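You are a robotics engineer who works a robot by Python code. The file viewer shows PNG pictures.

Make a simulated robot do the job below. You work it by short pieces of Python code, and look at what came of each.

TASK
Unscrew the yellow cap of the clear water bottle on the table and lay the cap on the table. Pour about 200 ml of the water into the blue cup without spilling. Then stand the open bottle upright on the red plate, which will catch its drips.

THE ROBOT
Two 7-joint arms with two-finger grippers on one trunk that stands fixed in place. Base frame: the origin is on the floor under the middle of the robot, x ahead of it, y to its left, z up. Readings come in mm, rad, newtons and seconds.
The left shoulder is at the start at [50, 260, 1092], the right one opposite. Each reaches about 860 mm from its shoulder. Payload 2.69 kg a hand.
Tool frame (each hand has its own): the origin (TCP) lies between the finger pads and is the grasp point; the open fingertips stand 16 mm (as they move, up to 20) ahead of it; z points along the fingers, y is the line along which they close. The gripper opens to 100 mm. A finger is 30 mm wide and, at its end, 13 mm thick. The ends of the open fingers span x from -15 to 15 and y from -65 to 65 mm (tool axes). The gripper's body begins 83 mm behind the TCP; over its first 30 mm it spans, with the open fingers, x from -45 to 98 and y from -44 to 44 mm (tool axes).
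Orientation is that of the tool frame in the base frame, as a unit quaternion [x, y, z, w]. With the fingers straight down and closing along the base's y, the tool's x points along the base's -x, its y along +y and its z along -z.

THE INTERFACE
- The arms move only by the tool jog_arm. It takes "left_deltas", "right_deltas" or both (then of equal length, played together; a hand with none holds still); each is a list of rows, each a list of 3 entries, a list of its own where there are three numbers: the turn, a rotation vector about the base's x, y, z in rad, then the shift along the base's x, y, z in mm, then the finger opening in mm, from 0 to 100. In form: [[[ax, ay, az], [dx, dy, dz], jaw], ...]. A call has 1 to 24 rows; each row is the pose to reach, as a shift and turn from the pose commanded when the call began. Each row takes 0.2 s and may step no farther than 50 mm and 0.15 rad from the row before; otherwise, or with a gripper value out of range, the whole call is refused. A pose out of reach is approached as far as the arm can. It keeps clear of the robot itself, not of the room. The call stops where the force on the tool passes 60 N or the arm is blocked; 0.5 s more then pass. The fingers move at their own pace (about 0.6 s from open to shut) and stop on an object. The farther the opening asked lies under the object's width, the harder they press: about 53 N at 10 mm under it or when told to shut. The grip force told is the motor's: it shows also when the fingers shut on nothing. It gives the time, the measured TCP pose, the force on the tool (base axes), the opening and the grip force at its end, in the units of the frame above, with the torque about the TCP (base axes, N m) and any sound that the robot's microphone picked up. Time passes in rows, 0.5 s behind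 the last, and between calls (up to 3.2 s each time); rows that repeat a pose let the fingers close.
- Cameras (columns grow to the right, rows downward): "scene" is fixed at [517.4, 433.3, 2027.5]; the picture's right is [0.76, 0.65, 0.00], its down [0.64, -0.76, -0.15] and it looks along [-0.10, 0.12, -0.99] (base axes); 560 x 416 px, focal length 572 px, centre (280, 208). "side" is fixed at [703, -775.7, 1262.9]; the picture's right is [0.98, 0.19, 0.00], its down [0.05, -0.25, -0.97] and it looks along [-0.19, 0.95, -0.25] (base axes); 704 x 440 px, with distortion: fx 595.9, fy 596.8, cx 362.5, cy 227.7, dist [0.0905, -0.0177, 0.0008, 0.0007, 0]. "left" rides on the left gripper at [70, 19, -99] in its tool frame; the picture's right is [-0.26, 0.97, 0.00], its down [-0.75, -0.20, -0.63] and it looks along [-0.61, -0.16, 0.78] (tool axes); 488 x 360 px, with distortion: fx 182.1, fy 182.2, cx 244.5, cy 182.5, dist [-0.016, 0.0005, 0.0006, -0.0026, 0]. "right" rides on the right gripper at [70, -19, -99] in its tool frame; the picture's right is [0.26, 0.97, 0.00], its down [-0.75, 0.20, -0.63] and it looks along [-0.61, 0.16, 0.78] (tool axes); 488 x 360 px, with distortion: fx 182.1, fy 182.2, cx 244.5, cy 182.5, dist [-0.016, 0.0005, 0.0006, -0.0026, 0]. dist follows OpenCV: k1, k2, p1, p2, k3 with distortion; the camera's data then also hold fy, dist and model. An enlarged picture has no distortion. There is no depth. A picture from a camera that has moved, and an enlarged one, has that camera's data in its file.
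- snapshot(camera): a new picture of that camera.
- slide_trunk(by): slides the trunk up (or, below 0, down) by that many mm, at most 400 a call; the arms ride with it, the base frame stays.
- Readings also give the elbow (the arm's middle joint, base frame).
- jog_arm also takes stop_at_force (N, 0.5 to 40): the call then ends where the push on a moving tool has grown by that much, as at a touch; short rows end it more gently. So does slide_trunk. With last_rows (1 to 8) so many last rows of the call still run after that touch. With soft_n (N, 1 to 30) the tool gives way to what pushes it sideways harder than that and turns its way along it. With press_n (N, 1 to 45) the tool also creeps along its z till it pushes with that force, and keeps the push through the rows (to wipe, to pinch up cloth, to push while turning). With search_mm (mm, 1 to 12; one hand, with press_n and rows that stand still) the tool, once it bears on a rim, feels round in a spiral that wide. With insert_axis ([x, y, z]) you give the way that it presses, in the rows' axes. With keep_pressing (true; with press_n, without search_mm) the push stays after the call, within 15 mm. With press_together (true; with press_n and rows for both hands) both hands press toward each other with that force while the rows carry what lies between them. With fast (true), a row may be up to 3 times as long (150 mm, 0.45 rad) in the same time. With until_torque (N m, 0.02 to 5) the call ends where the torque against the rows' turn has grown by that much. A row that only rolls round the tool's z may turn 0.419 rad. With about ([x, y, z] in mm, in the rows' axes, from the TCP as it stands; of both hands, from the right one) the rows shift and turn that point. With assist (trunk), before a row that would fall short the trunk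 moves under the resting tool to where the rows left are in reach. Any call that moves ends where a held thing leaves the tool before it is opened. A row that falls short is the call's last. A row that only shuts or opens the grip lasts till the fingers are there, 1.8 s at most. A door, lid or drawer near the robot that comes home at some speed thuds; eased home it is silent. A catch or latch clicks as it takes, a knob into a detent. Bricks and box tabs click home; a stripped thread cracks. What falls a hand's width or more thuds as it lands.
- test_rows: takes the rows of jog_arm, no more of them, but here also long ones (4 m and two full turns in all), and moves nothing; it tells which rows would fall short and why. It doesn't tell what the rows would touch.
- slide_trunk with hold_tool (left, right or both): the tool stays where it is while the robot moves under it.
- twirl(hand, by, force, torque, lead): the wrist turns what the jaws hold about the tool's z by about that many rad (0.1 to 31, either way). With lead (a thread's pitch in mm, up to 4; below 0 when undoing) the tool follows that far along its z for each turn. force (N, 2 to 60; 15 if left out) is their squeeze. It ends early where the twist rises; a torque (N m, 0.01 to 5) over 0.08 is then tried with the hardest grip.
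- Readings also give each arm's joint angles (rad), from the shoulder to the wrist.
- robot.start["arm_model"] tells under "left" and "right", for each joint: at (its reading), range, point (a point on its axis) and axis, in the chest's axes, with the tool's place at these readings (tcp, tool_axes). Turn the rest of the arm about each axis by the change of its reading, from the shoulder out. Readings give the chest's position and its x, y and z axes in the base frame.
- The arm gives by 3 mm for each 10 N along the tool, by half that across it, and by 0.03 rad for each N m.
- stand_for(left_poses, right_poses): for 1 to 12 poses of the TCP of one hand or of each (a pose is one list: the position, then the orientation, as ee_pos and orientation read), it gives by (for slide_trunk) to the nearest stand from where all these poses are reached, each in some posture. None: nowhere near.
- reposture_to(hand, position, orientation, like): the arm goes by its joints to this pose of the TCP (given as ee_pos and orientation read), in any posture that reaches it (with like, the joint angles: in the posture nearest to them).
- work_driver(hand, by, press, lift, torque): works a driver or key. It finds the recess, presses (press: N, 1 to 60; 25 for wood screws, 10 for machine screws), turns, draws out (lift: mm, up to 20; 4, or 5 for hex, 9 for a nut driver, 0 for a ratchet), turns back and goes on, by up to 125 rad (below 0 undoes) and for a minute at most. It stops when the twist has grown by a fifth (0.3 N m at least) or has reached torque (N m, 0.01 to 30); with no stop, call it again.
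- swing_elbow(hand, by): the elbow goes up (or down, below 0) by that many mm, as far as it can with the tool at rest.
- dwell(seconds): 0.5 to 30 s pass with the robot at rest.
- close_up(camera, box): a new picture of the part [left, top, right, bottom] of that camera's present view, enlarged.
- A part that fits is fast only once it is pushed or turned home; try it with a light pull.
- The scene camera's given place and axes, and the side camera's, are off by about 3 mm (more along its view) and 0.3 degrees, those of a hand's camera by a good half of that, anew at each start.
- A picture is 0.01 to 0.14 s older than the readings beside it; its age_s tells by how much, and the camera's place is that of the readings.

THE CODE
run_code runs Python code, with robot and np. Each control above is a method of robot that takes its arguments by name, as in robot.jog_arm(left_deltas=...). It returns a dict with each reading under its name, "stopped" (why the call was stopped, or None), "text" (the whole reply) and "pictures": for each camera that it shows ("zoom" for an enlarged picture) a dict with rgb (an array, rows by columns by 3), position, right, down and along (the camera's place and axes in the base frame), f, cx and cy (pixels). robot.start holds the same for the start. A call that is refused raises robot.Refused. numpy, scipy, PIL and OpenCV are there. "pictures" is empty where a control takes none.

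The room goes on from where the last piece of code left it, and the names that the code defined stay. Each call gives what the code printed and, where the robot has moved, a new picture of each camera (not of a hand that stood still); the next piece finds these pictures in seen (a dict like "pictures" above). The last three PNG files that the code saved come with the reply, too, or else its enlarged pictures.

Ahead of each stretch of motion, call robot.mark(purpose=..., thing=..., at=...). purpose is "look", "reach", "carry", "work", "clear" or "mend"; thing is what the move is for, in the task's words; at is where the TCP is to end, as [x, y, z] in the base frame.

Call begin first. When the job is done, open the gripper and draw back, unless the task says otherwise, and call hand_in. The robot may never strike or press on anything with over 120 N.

Request:
begin()

```text
The code runs in /workdir/runs/start0.
time_s: 0.0
left_ee_pos: [329.4, 383.7, 1226.5]
left_orientation: [0.001, 1.0, 0.0, 0.0]
left_ft_force: [0.4, -0.3, 0.5]
left_moment: [0.01, 0.02, 0.02]
left_gripper_width: 99.9
left_grip_force: 0.0
left_joint angles: [0.002, 2.229, 0.604, 1.714, -0.771, 1.937, -2.63]
left_elbow: [67.0, 514.3, 1301.8]
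right_ee_pos: [445.9, 32.7, 1166.4]
right_orientation: [0.0, 1.0, 0.001, 0.0]
right_ft_force: [-0.9, 0.3, -0.2]
right_moment: [-0.02, 0.02, 0.0]
right_gripper_width: 100.0
right_grip_force: 0.0
right_joint angles: [1.984, -0.002, -1.246, 1.168, -1.285, 2.011, -1.838]
right_elbow: [347.3, -243.3, 1229.3]
trunk travel left (down, up): [-150.0, 173.0]
chest position: [-0.7, 0.4, 1092.5]
chest axes: [[1.0, 0.0, 0.0], [0.0, 1.0, 0.0], [0.0, 0.0, 1.0]]
at 0 s; pictures: scene, right, left, side
```

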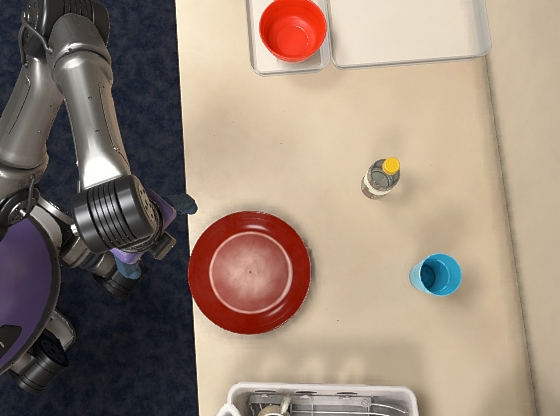

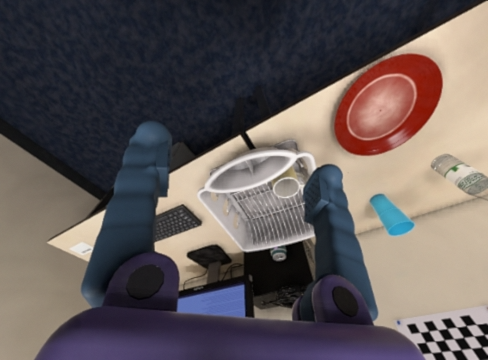

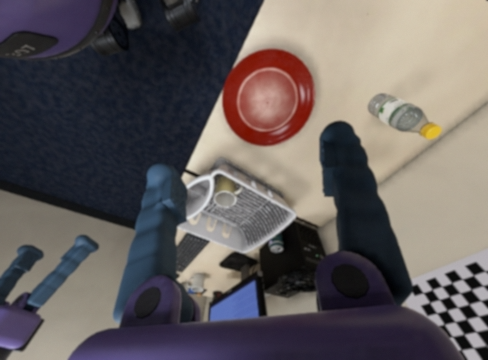

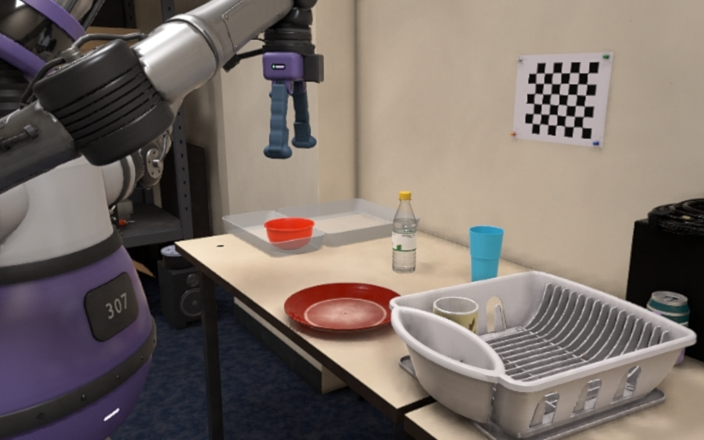

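```python
import json
print(robot.start.keys())
print(robot.start['text'] if 'text' in robot.start else None)
print(json.dumps(robot.start['arm_model'],default=lambda a:np.asarray(a).tolist()))
for k,v in robot.start['pictures'].items():
    print(k,{a:b for a,b in v.items() if a!='rgb'})
z1=robot.close_up(camera='side',box=[370,180,520,290])
z2=robot.close_up(camera='scene',box=[340,140,490,310])
print(z1.keys(), z1['text'])
for z in (z1,z2):
    for k,v in z['pictures'].items():
        print(k,{a:b for a,b in v.items() if a!='rgb'},v['rgb'].shape)
```

```text
dict_keys(['stopped', 'text', 'time_s', 'left_ee_pos', 'left_orientation', 'left_ft_force', 'left_moment', 'left_gripper_width', 'left_grip_force', 'left_joint angles', 'left_elbow', 'right_ee_pos', 'right_orientation', 'right_ft_force', 'right_moment', 'right_gripper_width', 'right_grip_force', 'right_joint angles', 'right_elbow', 'trunk travel left (down, up)', 'chest position', 'chest axes', 'pictures', 'arm_model'])
time_s: 0.0
left_ee_pos: [329.4, 383.7, 1226.5]
left_orientation: [0.001, 1.0, 0.0, 0.0]
left_ft_force: [0.4, -0.3, 0.5]
left_moment: [0.01, 0.02, 0.02]
left_gripper_width: 99.9
left_grip_force: 0.0
left_joint angles: [0.002, 2.229, 0.604, 1.714, -0.771, 1.937, -2.63]
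left_elbow: [67.0, 514.3, 1301.8]
right_ee_pos: [445.9, 32.7, 1166.4]
right_orientation: [0.0, 1.0, 0.001, 0.0]
right_ft_force: [-0.9, 0.3, -0.2]
right_moment: [-0.02, 0.02, 0.0]
right_gripper_width: 100.0
right_grip_force: 0.0
right_joint angles: [1.984, -0.002, -1.246, 1.168, -1.285, 2.011, -1.838]
right_elbow: [347.3, -243.3, 1229.3]
trunk travel left (down, up): [-150.0, 173.0]
chest position: [-0.7, 0.4, 1092.5]
chest axes: [[1.0, 0.0, 0.0], [0.0, 1.0, 0.0], [0.0, 0.0, 1.0]]
{"left": {"at": [0.00209, 2.22879, 0.60336, 1.71409, -0.77091, 1.93766, -2.63056], "range": [[-1.15192, 2.96706], [-0.40143, 2.56563], [-2.56563, 2.56563], [0.03491, 2.51327], [-2.86234, 2.86234], [-2.00713, 2.00713], [-3.00197, 3.00197]], "point": [[50.0, 191.4, 0.0], [50.0, 260.0, 0.0], [49.9, 338.3, 60.5], [66.0, 514.2, 210.8], [151.7, 482.1, 260.9], [328.9, 382.8, 339.0], [328.9, 382.8, 284.0]], "axis": [[0.0, -1.0, 0.0], [1.0, 0.0, 0.0021], [0.0013, -0.7913, -0.6115], [0.5687, 0.5035, -0.6504], [-0.8143, 0.4564, -0.3587], [0.4889, 0.8723, 0.0001], [0.0, -0.0001, 1.0]], "slides": [false, false, false, false, false, false, false], "tcp": [328.9, 382.8, 134.0], "tool_axes": [[-1.0, -0.0001, 0.0], [-0.0001, 1.0, 0.0001], [0.0, 0.0001, -1.0]]}, "right": {"at": [1.98444, -0.00244, -1.24617, 1.16745, -1.28491, 2.00992, -1.83766], "range": [[-1.15192, 2.96706], [-0.40143, 2.56563], [-2.56563, 2.56563], [0.03491, 2.51327], [-2.86234, 2.86234], [-2.00713, 2.00713], [-3.00197, 3.00197]], "point": [[50.0, -191.4, 0.0], [50.0, -260.0, 0.0], [140.7, -259.8, 39.8], [349.6, -240.2, 138.5], [392.0, -158.3, 187.2], [444.1, 31.6, 279.8], [444.1, 31.6, 224.8]], "axis": [[0.0, -1.0, 0.0], [0.402, 0.0, -0.9156], [0.9156, 0.0024, 0.402], [-0.3803, -0.319, 0.8681], [0.2395, 0.8726, 0.4256], [-0.9643, 0.2648, -0.0002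], [0.0003, 0.0004, -1.0]], "slides": [false, false, false, false, false, false, false], "tcp": [444.1, 31.7, 74.8], "tool_axes": [[-1.0, 0.0011, -0.0003], [0.0011, 1.0, 0.0004], [0.0003, 0.0004, -1.0]]}}
scene {'position': array([ 517.4,  433.3, 2027.5]), 'right': array([0.7641, 0.6451, 0.    ]), 'down': array([ 0.6377, -0.7553, -0.1511]), 'along': array([-0.0974,  0.1154, -0.9885]), 'f': 571.5, 'cx': 280.0, 'cy': 208.0, 'age_s': 0.045}
right {'position': array([ 374.7,   12.6, 1265.2]), 'right': array([-2.564e-01,  9.666e-01,  1.000e-04]), 'down': array([0.7509, 0.1991, 0.6296]), 'along': array([ 0.6086,  0.1615, -0.7769]), 'f': 182.1, 'cx': 244.5, 'cy': 182.5, 'fy': 182.2, 'dist': array([-0.016 ,  0.0005,  0.0006, -0.0026,  0.    ]), 'model': 'radial', 'age_s': 0.048}
left {'position': array([ 259.3,  402.1, 1325.5]), 'right': array([2.578e-01, 9.662e-01, 6.000e-04]), 'down': array([ 0.7503, -0.2006,  0.6299]), 'along': array([ 0.6087, -0.1618, -0.7766]), 'f': 182.1, 'cx': 244.5, 'cy': 182.5, 'fy': 182.2, 'dist': array([-0.016 ,  0.0005,  0.0006, -0.0026,  0.    ]), 'model': 'radial', 'age_s': 0.05}
side {'position': array([ 703. , -775.7, 1262.9]), 'right': array([0.9813, 0.1924, 0.    ]), 'down': array([ 0.0488, -0.2489, -0.9673]), 'along': array([-0.1861,  0.9492, -0.2536]), 'f': 595.9, 'cx': 362.5, 'cy': 227.7, 'fy': 596.8, 'dist': array([ 0.0905, -0.0177,  0.0008,  0.0007,  0.    ]), 'model': 'radial', 'age_s': 0.031}
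dict_keys(['stopped', 'text', '4.02 times; it has an f, cx and cy of its own', 'pictures']) 4.02 times; it has an f, cx and cy of its own
zoom {'position': array([ 703. , -775.7, 1262.9]), 'right': array([0.9813, 0.1924, 0.    ]), 'down': array([ 0.0488, -0.2489, -0.9673]), 'along': array([-0.1861,  0.9492, -0.2536]), 'f': 2397.5, 'cx': 22.1, 'cy': 191.6, 'age_s': 0.031} (442, 704, 3)
zoom {'position': array([ 517.4,  433.3, 2027.5]), 'right': array([0.7641, 0.6451, 0.    ]), 'down': array([ 0.6377, -0.7553, -0.1511]), 'along': array([-0.0974,  0.1154, -0.9885]), 'f': 1398.4, 'cx': -50.4, 'cy': 166.4, 'age_s': 0.045} (416, 560, 3)
at 0 s; pictures: 002_zoom.png, 003_zoom.png
```

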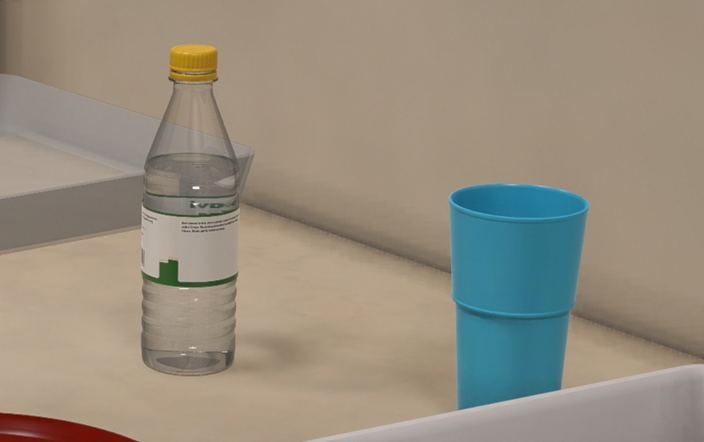

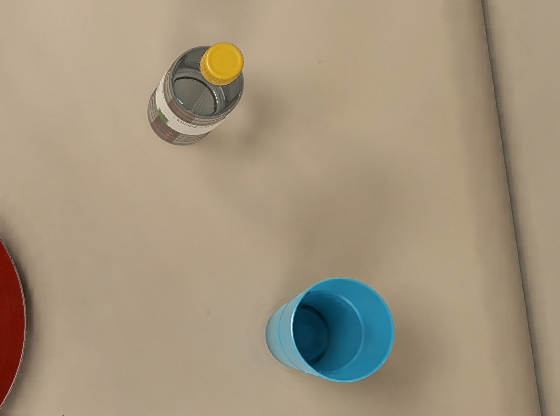

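```python
from PIL import Image
import cv2
Z={}
def zoom(name,cam,box):
    z=robot.close_up(camera=cam,box=box)['pictures']['zoom']; Z[name]=z
    print(name,z['f'],z['cx'],z['cy'],z['rgb'].shape)
    return z
def save(name,z,scale=1.0):
    im=Image.fromarray(np.asarray(z['rgb']).astype(np.uint8))
    im=im.resize((int(im.width*scale),int(im.height*scale)),Image.LANCZOS); im.save(name+'.png')
zoom('sb','side',[370,185,440,280]); zoom('tb','scene',[350,150,415,205]); zoom('tc','scene',[402,245,472,305])
save('sb',Z['sb'],2);save('tb',Z['tb'],2);save('tc',Z['tc'],2)
```

```text
sb 2778.2 154.0 198.4 (442, 704, 3)
tb 4322.4 -495.3 438.7 (416, 560, 3)
tc 3962.2 -808.5 -256.5 (416, 560, 3)
at 0 s; pictures: sb.png, tb.png, tc.png
```

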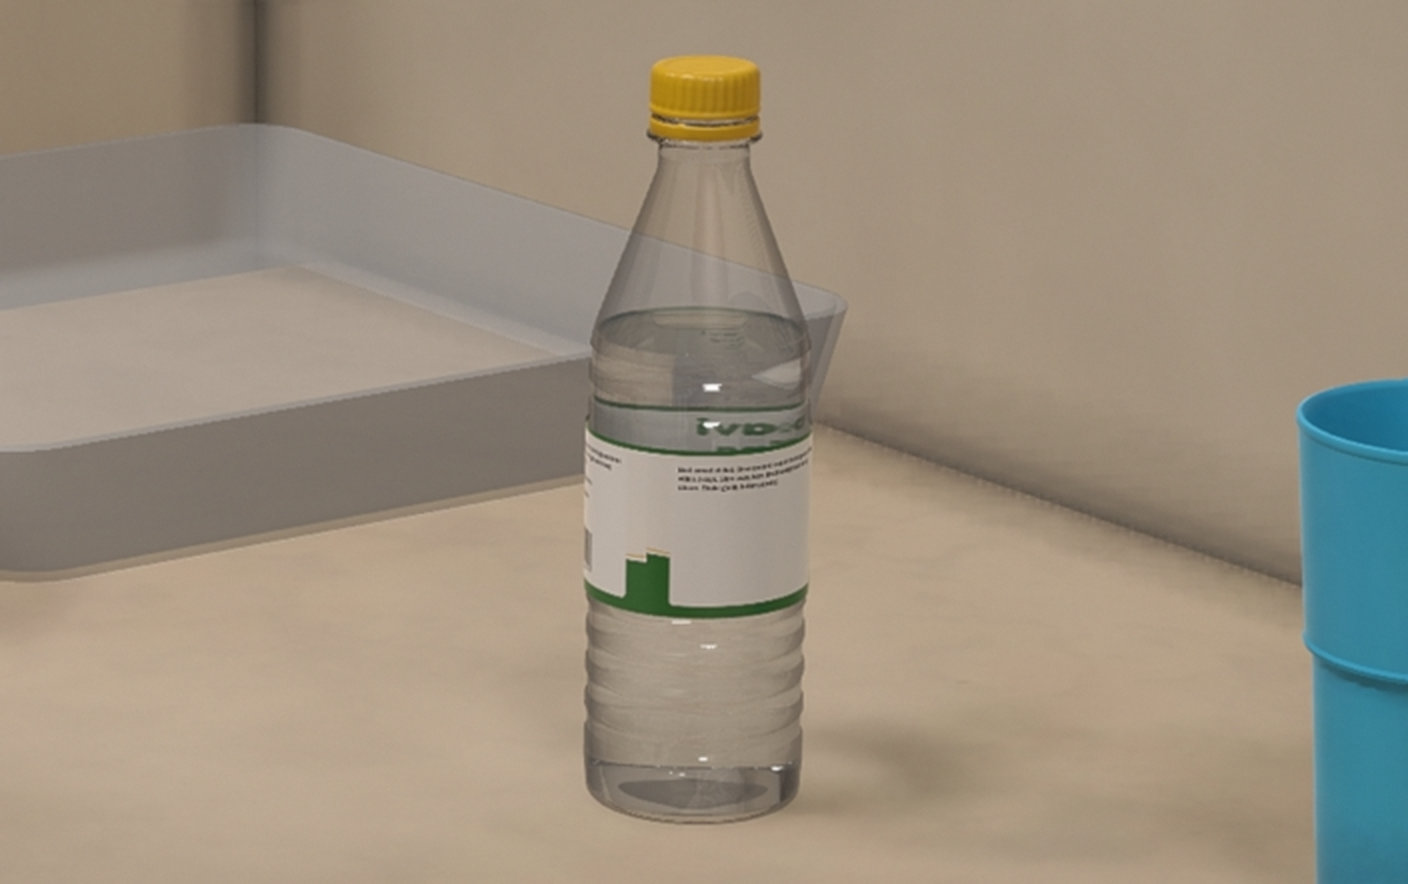

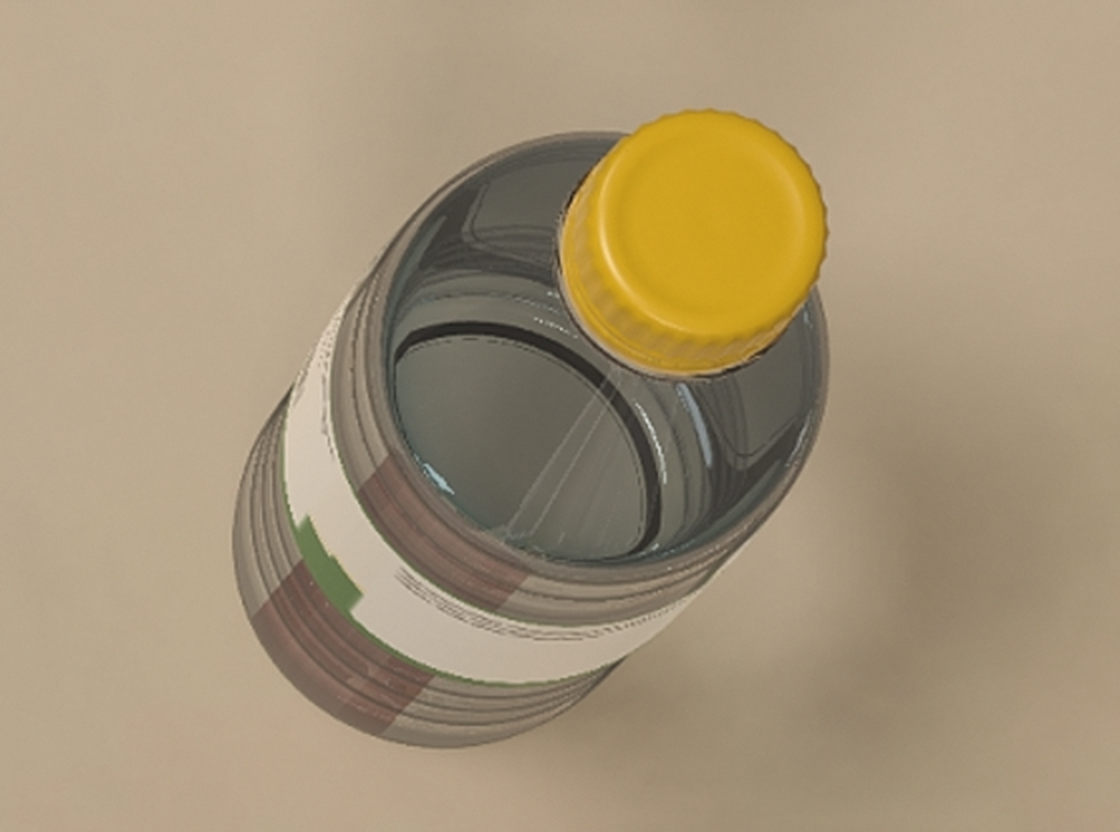

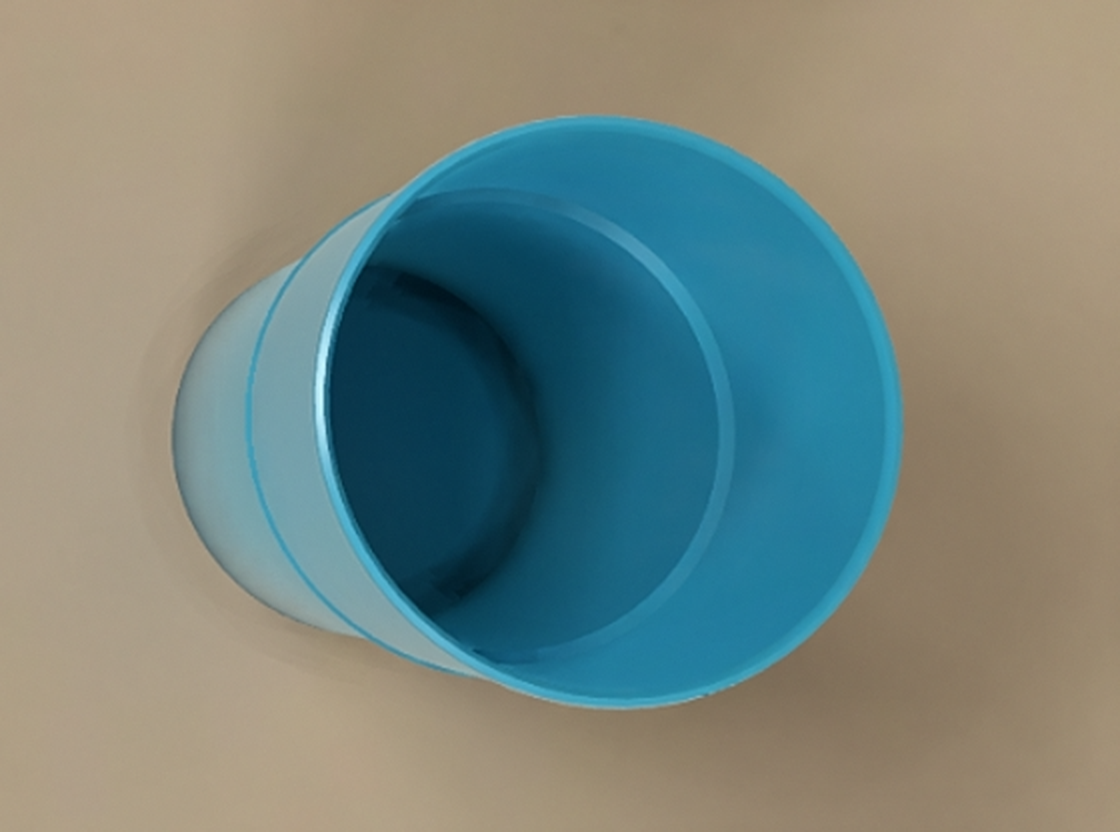

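```python
def ray(p,u,v):
    if 'dist' in p and p.get('dist') is not None:
        K=np.array([[p['f'],0,p['cx']],[0,p.get('fy',p['f']),p['cy']],[0,0,1.]])
        x,y=cv2.undistortPoints(np.array([[[u,v]]],float),K,np.array(p['dist'],float))[0,0]
    else:
        x,y=(u-p['cx'])/p['f'],(v-p['cy'])/p['f']
    d=np.array(p['along'])+x*np.array(p['right'])+y*np.array(p['down'])
    return np.array(p['position'],float),d/np.linalg.norm(d)
def proj(p,P):
    P=np.atleast_2d(np.array(P,float))-p['position']
    c=np.stack([P@p['right'],P@p['down'],P@p['along']],1)
    K=np.array([[p['f'],0,p['cx']],[0,p.get('fy',p['f']),p['cy']],[0,0,1.]])
    d=np.array(p['dist'],float) if p.get('dist') is not None else np.zeros(5)
    return cv2.projectPoints(c,np.zeros(3),np.zeros(3),K,d)[0][:,0]
def tri(*rays):
    A=np.zeros((3,3));b=np.zeros(3)
    for o,d in rays:
        M=np.eye(3)-np.outer(d,d);A+=M;b+=M@o
    P=np.linalg.solve(A,b)
    return P,[float(np.linalg.norm(np.cross(P-o,d))) for o,d in rays]
def atz(r,z):
    o,d=r;return o+d*(z-o[2])/d[2]
np.set_printoptions(precision=1,suppress=True)
S0=robot.start['pictures']
print('cap top',tri(ray(Z['sb'],706/2,66/2),ray(Z['tb'],711/2,222/2)))
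print('cap top3',tri(ray(Z['sb'],706/2,66/2),ray(Z['tb'],711/2,222/2),ray(S0['left'],433,131)))
Z['s1']=z1['pictures']['zoom'];Z['t1']=z2['pictures']['zoom']
print('cup rim',tri(ray(Z['s1'],519,201.5),ray(Z['tc'],609/2,412/2)))
print('bottle bottom',tri(ray(Z['sb'],692/2,792/2),ray(Z['tb'],440/2,548/2)))
zoom('sp','side',[275,270,415,345]);zoom('tp','scene',[178,205,323,340]);zoom('sc','side',[455,215,520,290])
save('sp',Z['sp'],2);save('tp',Z['tp'],2);save('sc',Z['sc'],2)
```

```text
cap top (array([519.4, 761.8, 954.9]), [3.0943079327114016, 3.094307932711559])
cap top3 (array([518.9, 762. , 953.8]), [2.735585581523482, 3.653024409278652, 1.5240059385687081])
cup rim (array([731.6, 669.4, 886.8]), [3.0775264662106965, 3.0775264662105557])
bottle bottom (array([519.9, 761.9, 738.5]), [3.7449602600060903, 3.744960260005813])
sp 3003.6 439.8 -179.3 (442, 704, 3)
tp 1761.0 370.9 9.2 (416, 560, 3)
sc 3526.7 -383.8 74.9 (442, 704, 3)
at 0 s; pictures: sp.png, tp.png, sc.png
```

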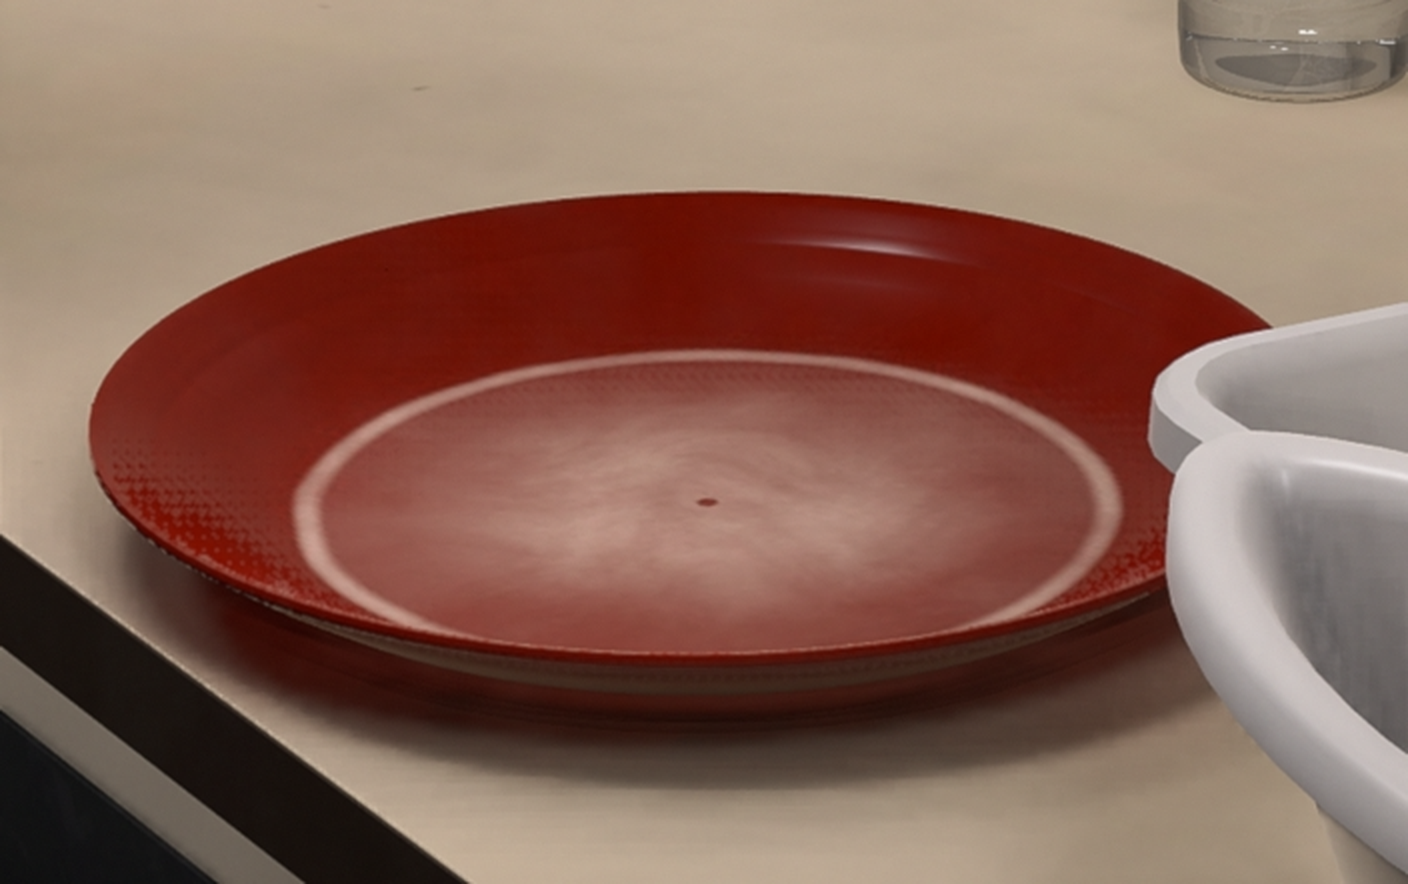

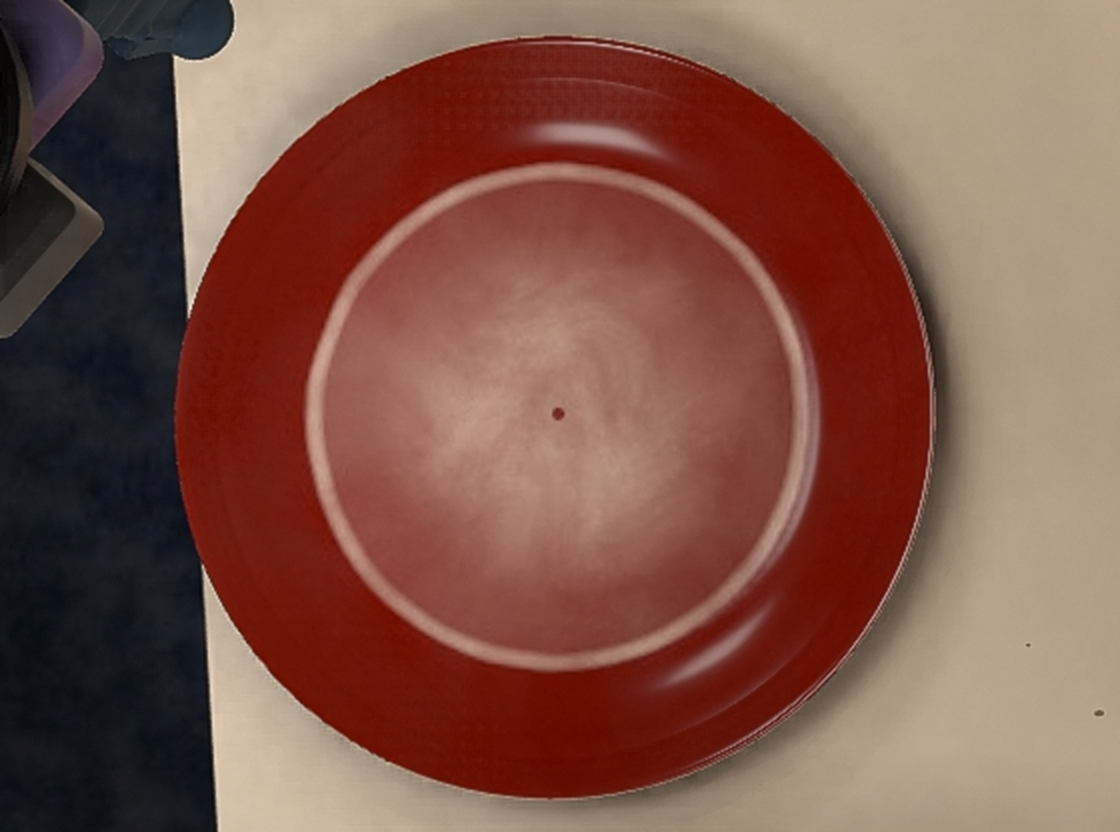

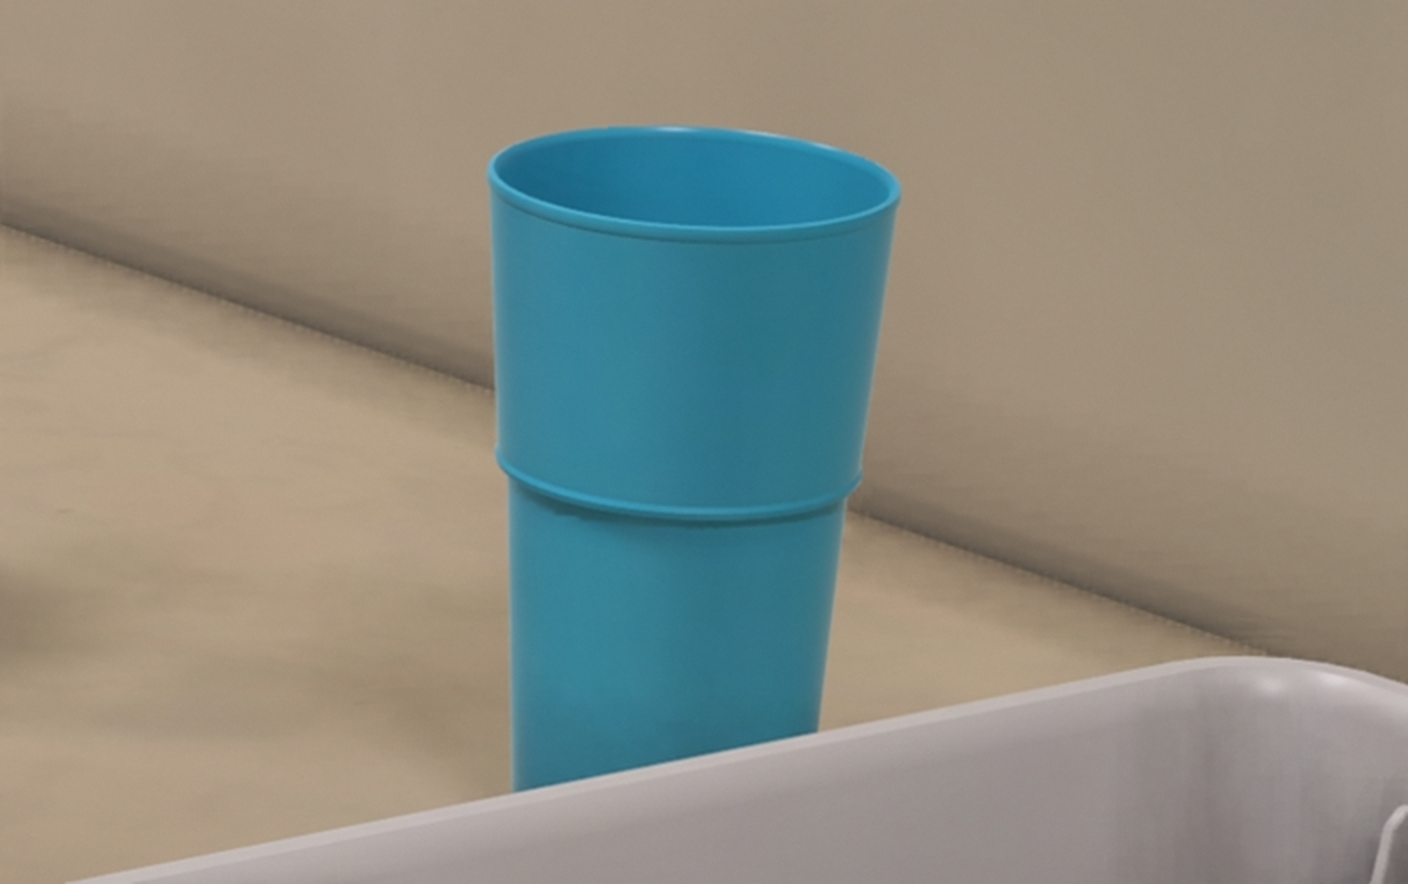

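```python
print('plate ctr',tri(ray(Z['sp'],707/2,502/2),ray(Z['tp'],558/2,413.5/2)))
print('plate ctr w/ hands',tri(ray(Z['sp'],707/2,502/2),ray(Z['tp'],558/2,413.5/2),ray(S0['left'],268,99),ray(S0['right'],381,107)))
for nm,uv in dict(edge_top=(175,0),edge_bot=(198,415),wall_top=(486,57),wall_bot=(528,415),tray_c=(258,75),tray_c2=(490,57),rack1=(232,386),rack2=(416,388)).items():
    print(nm,atz(ray(S0['scene'],*uv),735),atz(ray(S0['scene'],*uv),790),atz(ray(S0['scene'],*uv),860))
# overhead rectified view
def topview(p,z,x0=0,x1=1000,y0=0,y1=1100):
    xs=np.arange(x1,x0,-1.);ys=np.arange(y1,y0,-1.)
    Y,X=np.meshgrid(ys,xs)
    P=np.stack([X,Y,np.full_like(X,z)],-1).reshape(-1,3)-p['position']
    u=(P@p['right'])/(P@p['along'])*p['f']+p['cx'];v=(P@p['down'])/(P@p['along'])*p['f']+p['cy']
    im=cv2.remap(np.asarray(p['rgb']).astype(np.uint8),u.reshape(X.shape).astype(np.float32),v.reshape(X.shape).astype(np.float32),cv2.INTER_LINEAR)
    for x in range(x0,x1,100):
        cv2.line(im,(0,x1-x),(im.shape[1],x1-x),(0,255,0),1);cv2.putText(im,str(x),(0,x1-x),0,0.5,(0,255,0))
    for y in range(y0,y1,100):
        cv2.line(im,(y1-y,0),(y1-y,im.shape[0]),(0,255,0),1);cv2.putText(im,str(y),(y1-y,12),0,0.5,(0,255,0))
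    return im
Image.fromarray(topview(S0['scene'],735,-100,1100,-100,1200)).save('top.png')
```

```text
plate ctr (array([430.7, 428.9, 742.7]), [2.702246008522993, 2.7022460085229465])
plate ctr w/ hands (array([426.7, 430.8, 737.2]), [4.211417073944195, 6.457228675456203, 4.441646457630698, 4.9615921111414085])
edge_top [-133.2  809.6  735. ] [-105.5  793.6  790. ] [-70.3 773.2 860. ]
edge_bot [547.1 122.7 735. ] [545.8 135.9 790. ] [544.2 152.7 860. ]
wall_top [ 530.4 1179.3  735. ] [ 529.8 1147.6  790. ] [ 529.1 1107.1  860. ]
wall_bot [1093.7  584.2  735. ] [1069.2  577.7  790. ] [1038.   569.6  860. ]
tray_c [144.3 794.4 735. ] [160.1 779.  790. ] [180.4 759.5 860. ]
tray_c2 [ 537.7 1185.4  735. ] [ 536.8 1153.4  790. ] [ 535.7 1112.7  860. ]
rack1 [563.6 216.1 735. ] [561.7 225.3 790. ] [559.2 237.1 860. ]
rack2 [873.3 472.  735. ] [858.1 470.4 790. ] [838.9 468.3 860. ]
at 0 s; pictures: top.png
```

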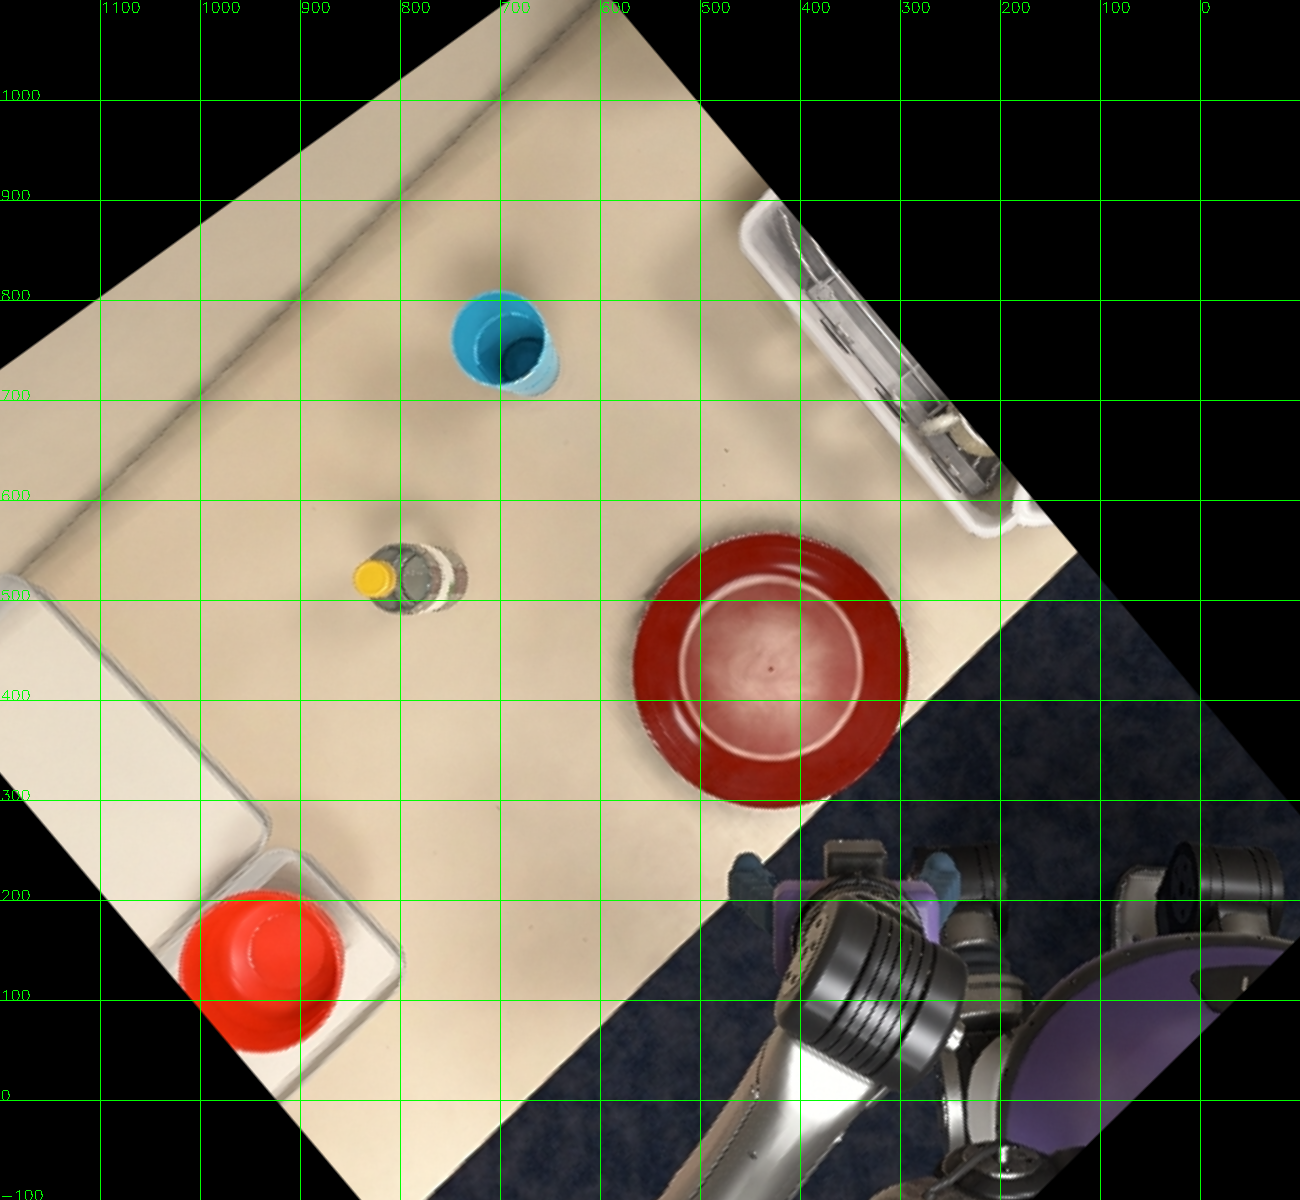

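```python
from scipy.spatial.transform import Rotation as Rot, Slerp
from scipy.optimize import least_squares
AM=robot.start['arm_model']
def fk(h,q,chest=(-0.7,0.4,1092.5)):
    m=AM[h];R=np.eye(3);t=np.zeros(3);pts=[]
    for i in range(7):
        p=np.array(m['point'][i]);a=np.array(m['axis'][i]);a=a/np.linalg.norm(a)
        pts.append(R@p+t+chest)
        Ri=Rot.from_rotvec(a*(q[i]-m['at'][i])).as_matrix()
        t=t+R@(p-Ri@p);R=R@Ri
    return R@np.array(m['tcp'])+t+chest, R@np.array(m['tool_axes']).T, np.array(pts)
def ik(h,P,R,q0,chest=(-0.7,0.4,1092.5),w=0.5):
    rg=np.array(AM[h]['range']);q0=np.clip(q0,rg[:,0]+0.011,rg[:,1]-0.011)
    def f(q):
        p,r,_=fk(h,q,chest)
        return np.r_[p-P,200*Rot.from_matrix(r@R.T).as_rotvec(),w*(q-q0)]
    s=least_squares(f,q0,bounds=(rg[:,0]+0.01,rg[:,1]-0.01))
    return s.x,np.linalg.norm(s.fun[:6])
def side_R(phi,pitch=0):
    phi=np.radians(phi);pitch=np.radians(pitch)
    z=np.array([np.cos(phi)*np.cos(pitch),np.sin(phi)*np.cos(pitch),-np.sin(pitch)])
    y=np.array([np.sin(phi),-np.cos(phi),0]);x=np.cross(y,z)
    return np.stack([x,y,z],1)
print(side_R(0))
for h in ('left','right'):
    p,r,pts=fk(h,robot.start[h+'_joint angles']);print(h,p,pts)
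zoom('sr','side',[330,260,560,440]);zoom('tr','scene',[180,310,320,416]);zoom('rr','right',[180,60,400,260])
save('sr',Z['sr'],2);save('tr',Z['tr'],2);save('rr',Z['rr'],2)
```

```text
[[ 0.  0.  1.]
 [ 0. -1.  0.]
 [ 1.  0. -0.]]
left [ 328.3  383.  1226.7] [[  49.3  191.8 1092.5]
 [  49.3  260.4 1092.5]
 [  49.2  338.7 1153. ]
 [  65.3  514.5 1303.4]
 [ 151.   482.4 1353.5]
 [ 328.1  383.  1431.7]
 [ 328.2  383.  1376.7]]
right [ 443.4   31.8 1167.2] [[  49.3 -191.  1092.5]
 [  49.3 -259.6 1092.5]
 [ 140.  -259.4 1132.3]
 [ 349.  -239.9 1230.9]
 [ 391.4 -158.  1279.6]
 [ 443.5   31.8 1372.2]
 [ 443.4   31.8 1317.2]]
sr 1481.8 149.3 -79.4 (442, 704, 3)
tr 2242.8 397.7 -400.3 (416, 560, 3)
rr 320.2 160.1 220.9 (360, 488, 3)
at 0 s; pictures: sr.png, tr.png, rr.png
```

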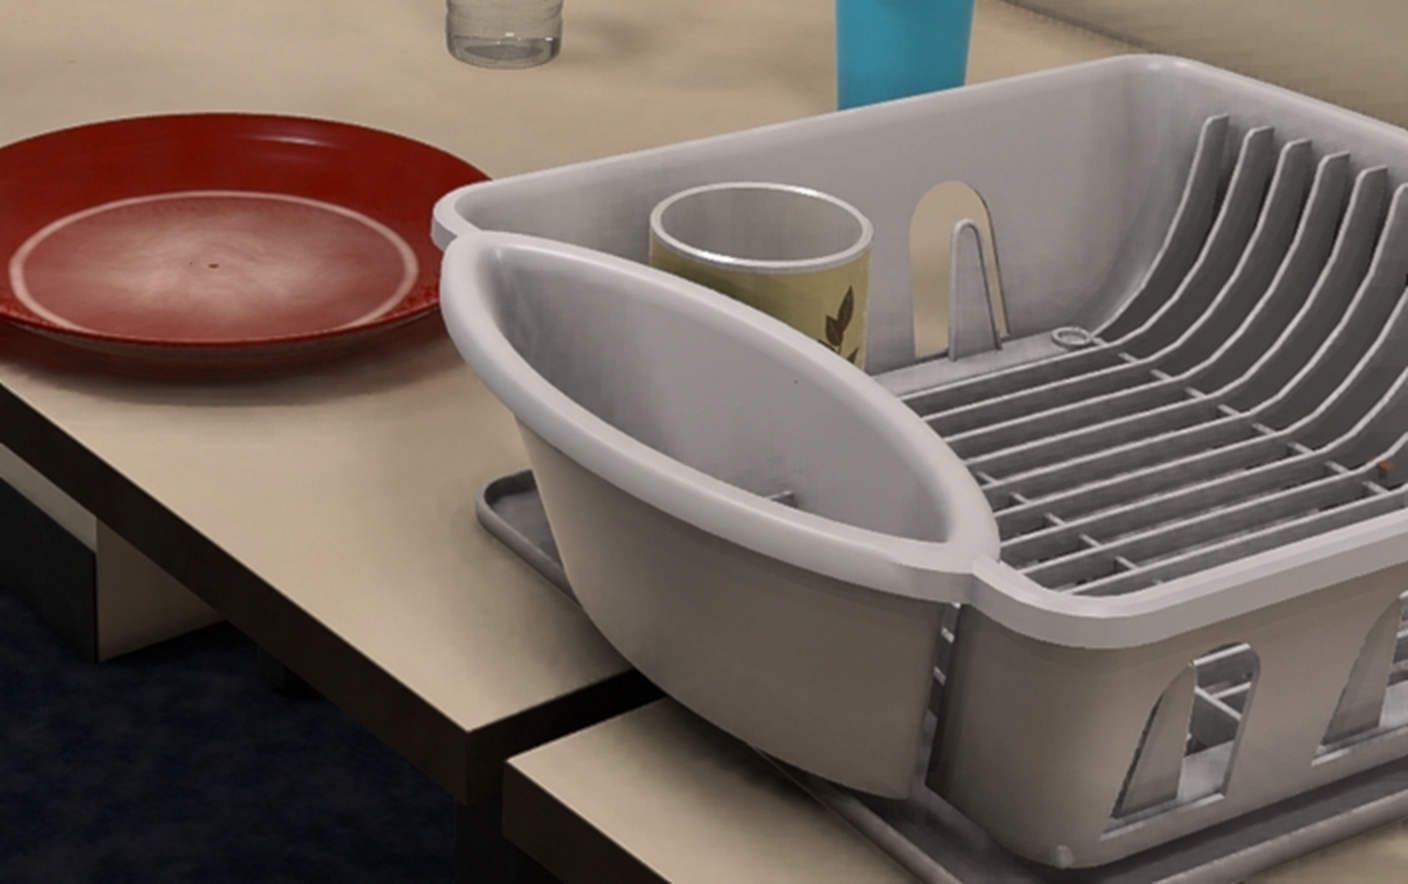

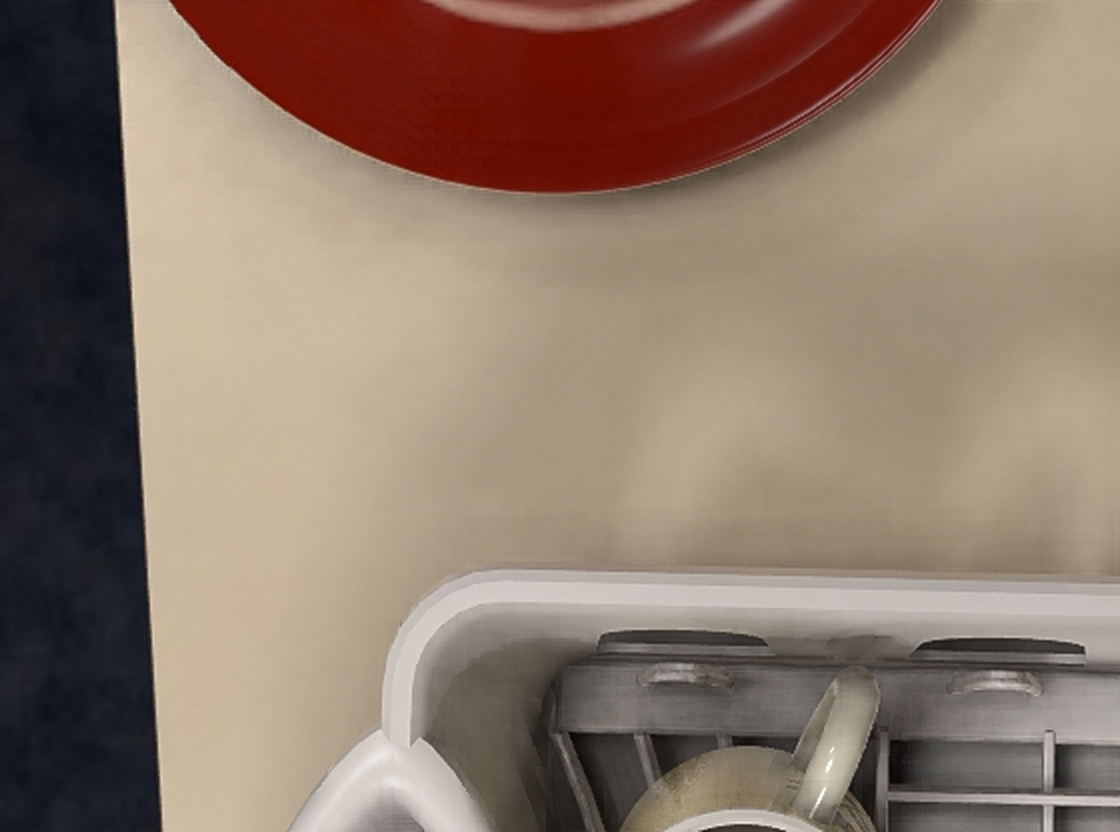

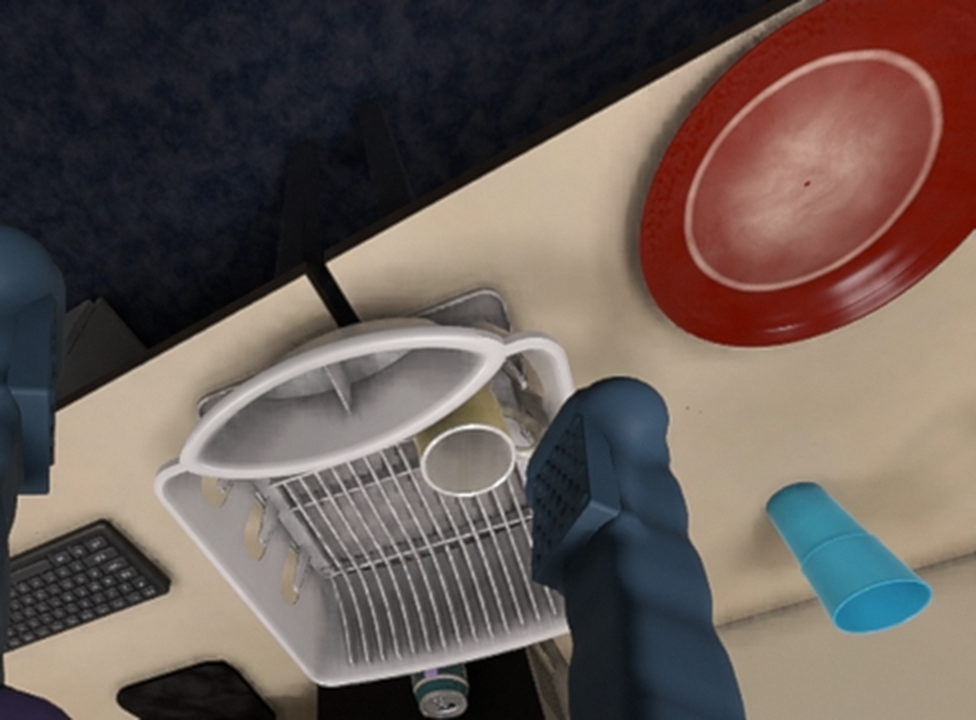

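```python
print('rack junction',tri(ray(Z['sr'],455/2,235/2),ray(Z['tr'],400/2,742/2),ray(Z['rr'],505/2,345/2)))
print('table corner',tri(ray(Z['sr'],468/2,730/2),ray(Z['rr'],327/2,262/2)))
print('cup rim',tri(ray(Z['s1'],519,201.5),ray(Z['tc'],609/2,412/2),ray(Z['rr'],882/2,605/2)))
for uv in [(117,0),(162,830)]: print('edge',atz(ray(Z['tr'],uv[0]/2,uv[1]/2),735))
for uv in [(385,690),(415,605),(490,570),(1100,572)]: print('rack rim',atz(ray(Z['tr'],uv[0]/2,uv[1]/2),865))
print('plate rim',tri(ray(Z['sp'],705/2,412/2),ray(Z['tp'],556/2,418/2)), atz(ray(Z['tr'],560/2,193/2),768))
# scene height at cap-laying place
def down_R(az,tilt,roll):
    # tool z down, leaning forward (towards azimuth az) by tilt; roll about z
    a=np.radians(az);t=np.radians(tilt)
    z=np.array([np.cos(a)*np.sin(t),np.sin(a)*np.sin(t),-np.cos(t)])
    y=np.array([-np.sin(a),np.cos(a),0]);x=np.cross(y,z)
    return np.stack([x,y,z],1)@Rot.from_rotvec([0,0,np.radians(roll)]).as_matrix()
qr0=np.array(robot.start['right_joint angles']);ql0=np.array(robot.start['left_joint angles'])
for dz in (0,-60,-120):
  for tilt in (0,10,15,20,25):
    q,e=ik('right',np.array([490,240,758.]),down_R(48,tilt,0),qr0,(-0.7,0.4,1092.5+dz))
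    print(dz,tilt,np.round(q,2).tolist(),round(e,1),fk('right',q,(-0.7,0.4,1092.5+dz))[2][3])
```

```text
rack junction (array([572.8, 205.7, 857.4]), [5.236871387276468, 6.098515426555282, 1.434539871130262])
table corner (array([592.1,  76.4, 739.9]), [0.17059608293857673, 0.1705960829384394])
cup rim (array([731.4, 669.5, 885.2]), [2.9523025598888295, 3.5775463524064444, 1.8077362872614064])
edge [391.2 284.4 735. ]
edge [550.2 123.3 735. ]
rack rim [567.3 215.5 865. ]
rack rim [559.6 235.8 865. ]
rack rim [568.4 254.3 865. ]
rack rim [685.5 352.5 865. ]
plate rim (array([431.8, 427.2, 764.7]), [3.607571343902344, 3.6075713439024595]) [522.  327.6 768. ]
0 0 [1.27, -0.39, -1.57, 0.81, -1.86, 1.29, -2.76] 49.3 [ 333.3 -115.2 1004.2]
0 10 [1.25, -0.39, -1.57, 0.83, -1.95, 1.21, -2.72] 26.4 [ 331.5 -115.2  998.6]
0 15 [1.24, -0.39, -1.57, 0.85, -2.0, 1.17, -2.7] 15.2 [ 330.3 -115.2  995.1]
0 20 [1.22, -0.39, -1.57, 0.86, -2.06, 1.13, -2.67] 4.3 [ 328.9 -115.2  991. ]
0 25 [1.35, -0.37, -1.81, 0.93, -1.9, 0.95, -2.53] 0.0 [ 341.6 -121.6 1022.7]
-60 0 [1.4, -0.39, -1.57, 0.84, -1.74, 1.36, -2.74] 45.3 [ 342.6 -115.2  983.1]
-60 10 [1.39, -0.39, -1.57, 0.87, -1.82, 1.28, -2.7] 22.3 [ 341.8 -115.2  978.6]
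-60 15 [1.38, -0.39, -1.57, 0.89, -1.88, 1.24, -2.67] 11.1 [ 341.3 -115.2  975.6]
-60 20 [1.37, -0.39, -1.58, 0.91, -1.92, 1.2, -2.64] 0.1 [ 341.  -115.2  974.2]
-60 25 [1.46, -0.34, -1.73, 1.02, -1.85, 1.05, -2.52] 0.0 [ 351.3 -130.4  994.9]
-120 0 [1.54, -0.39, -1.57, 0.86, -1.61, 1.41, -2.73] 43.7 [ 346.6 -115.2  964.2]
-120 10 [1.53, -0.39, -1.57, 0.89, -1.69, 1.33, -2.69] 20.7 [ 346.5 -115.2  961.3]
-120 15 [1.53, -0.39, -1.57, 0.91, -1.74, 1.29, -2.66] 9.4 [ 346.4 -115.2  959.1]
-120 20 [1.56, -0.38, -1.63, 0.95, -1.72, 1.21, -2.61] 0.0 [ 347.9 -117.8  966.9]
-120 25 [1.55, -0.33, -1.65, 1.07, -1.8, 1.13, -2.52] 0.0 [ 355.5 -134.9  965.9]
at 0 s; pictures: none, as the robot has not moved
```

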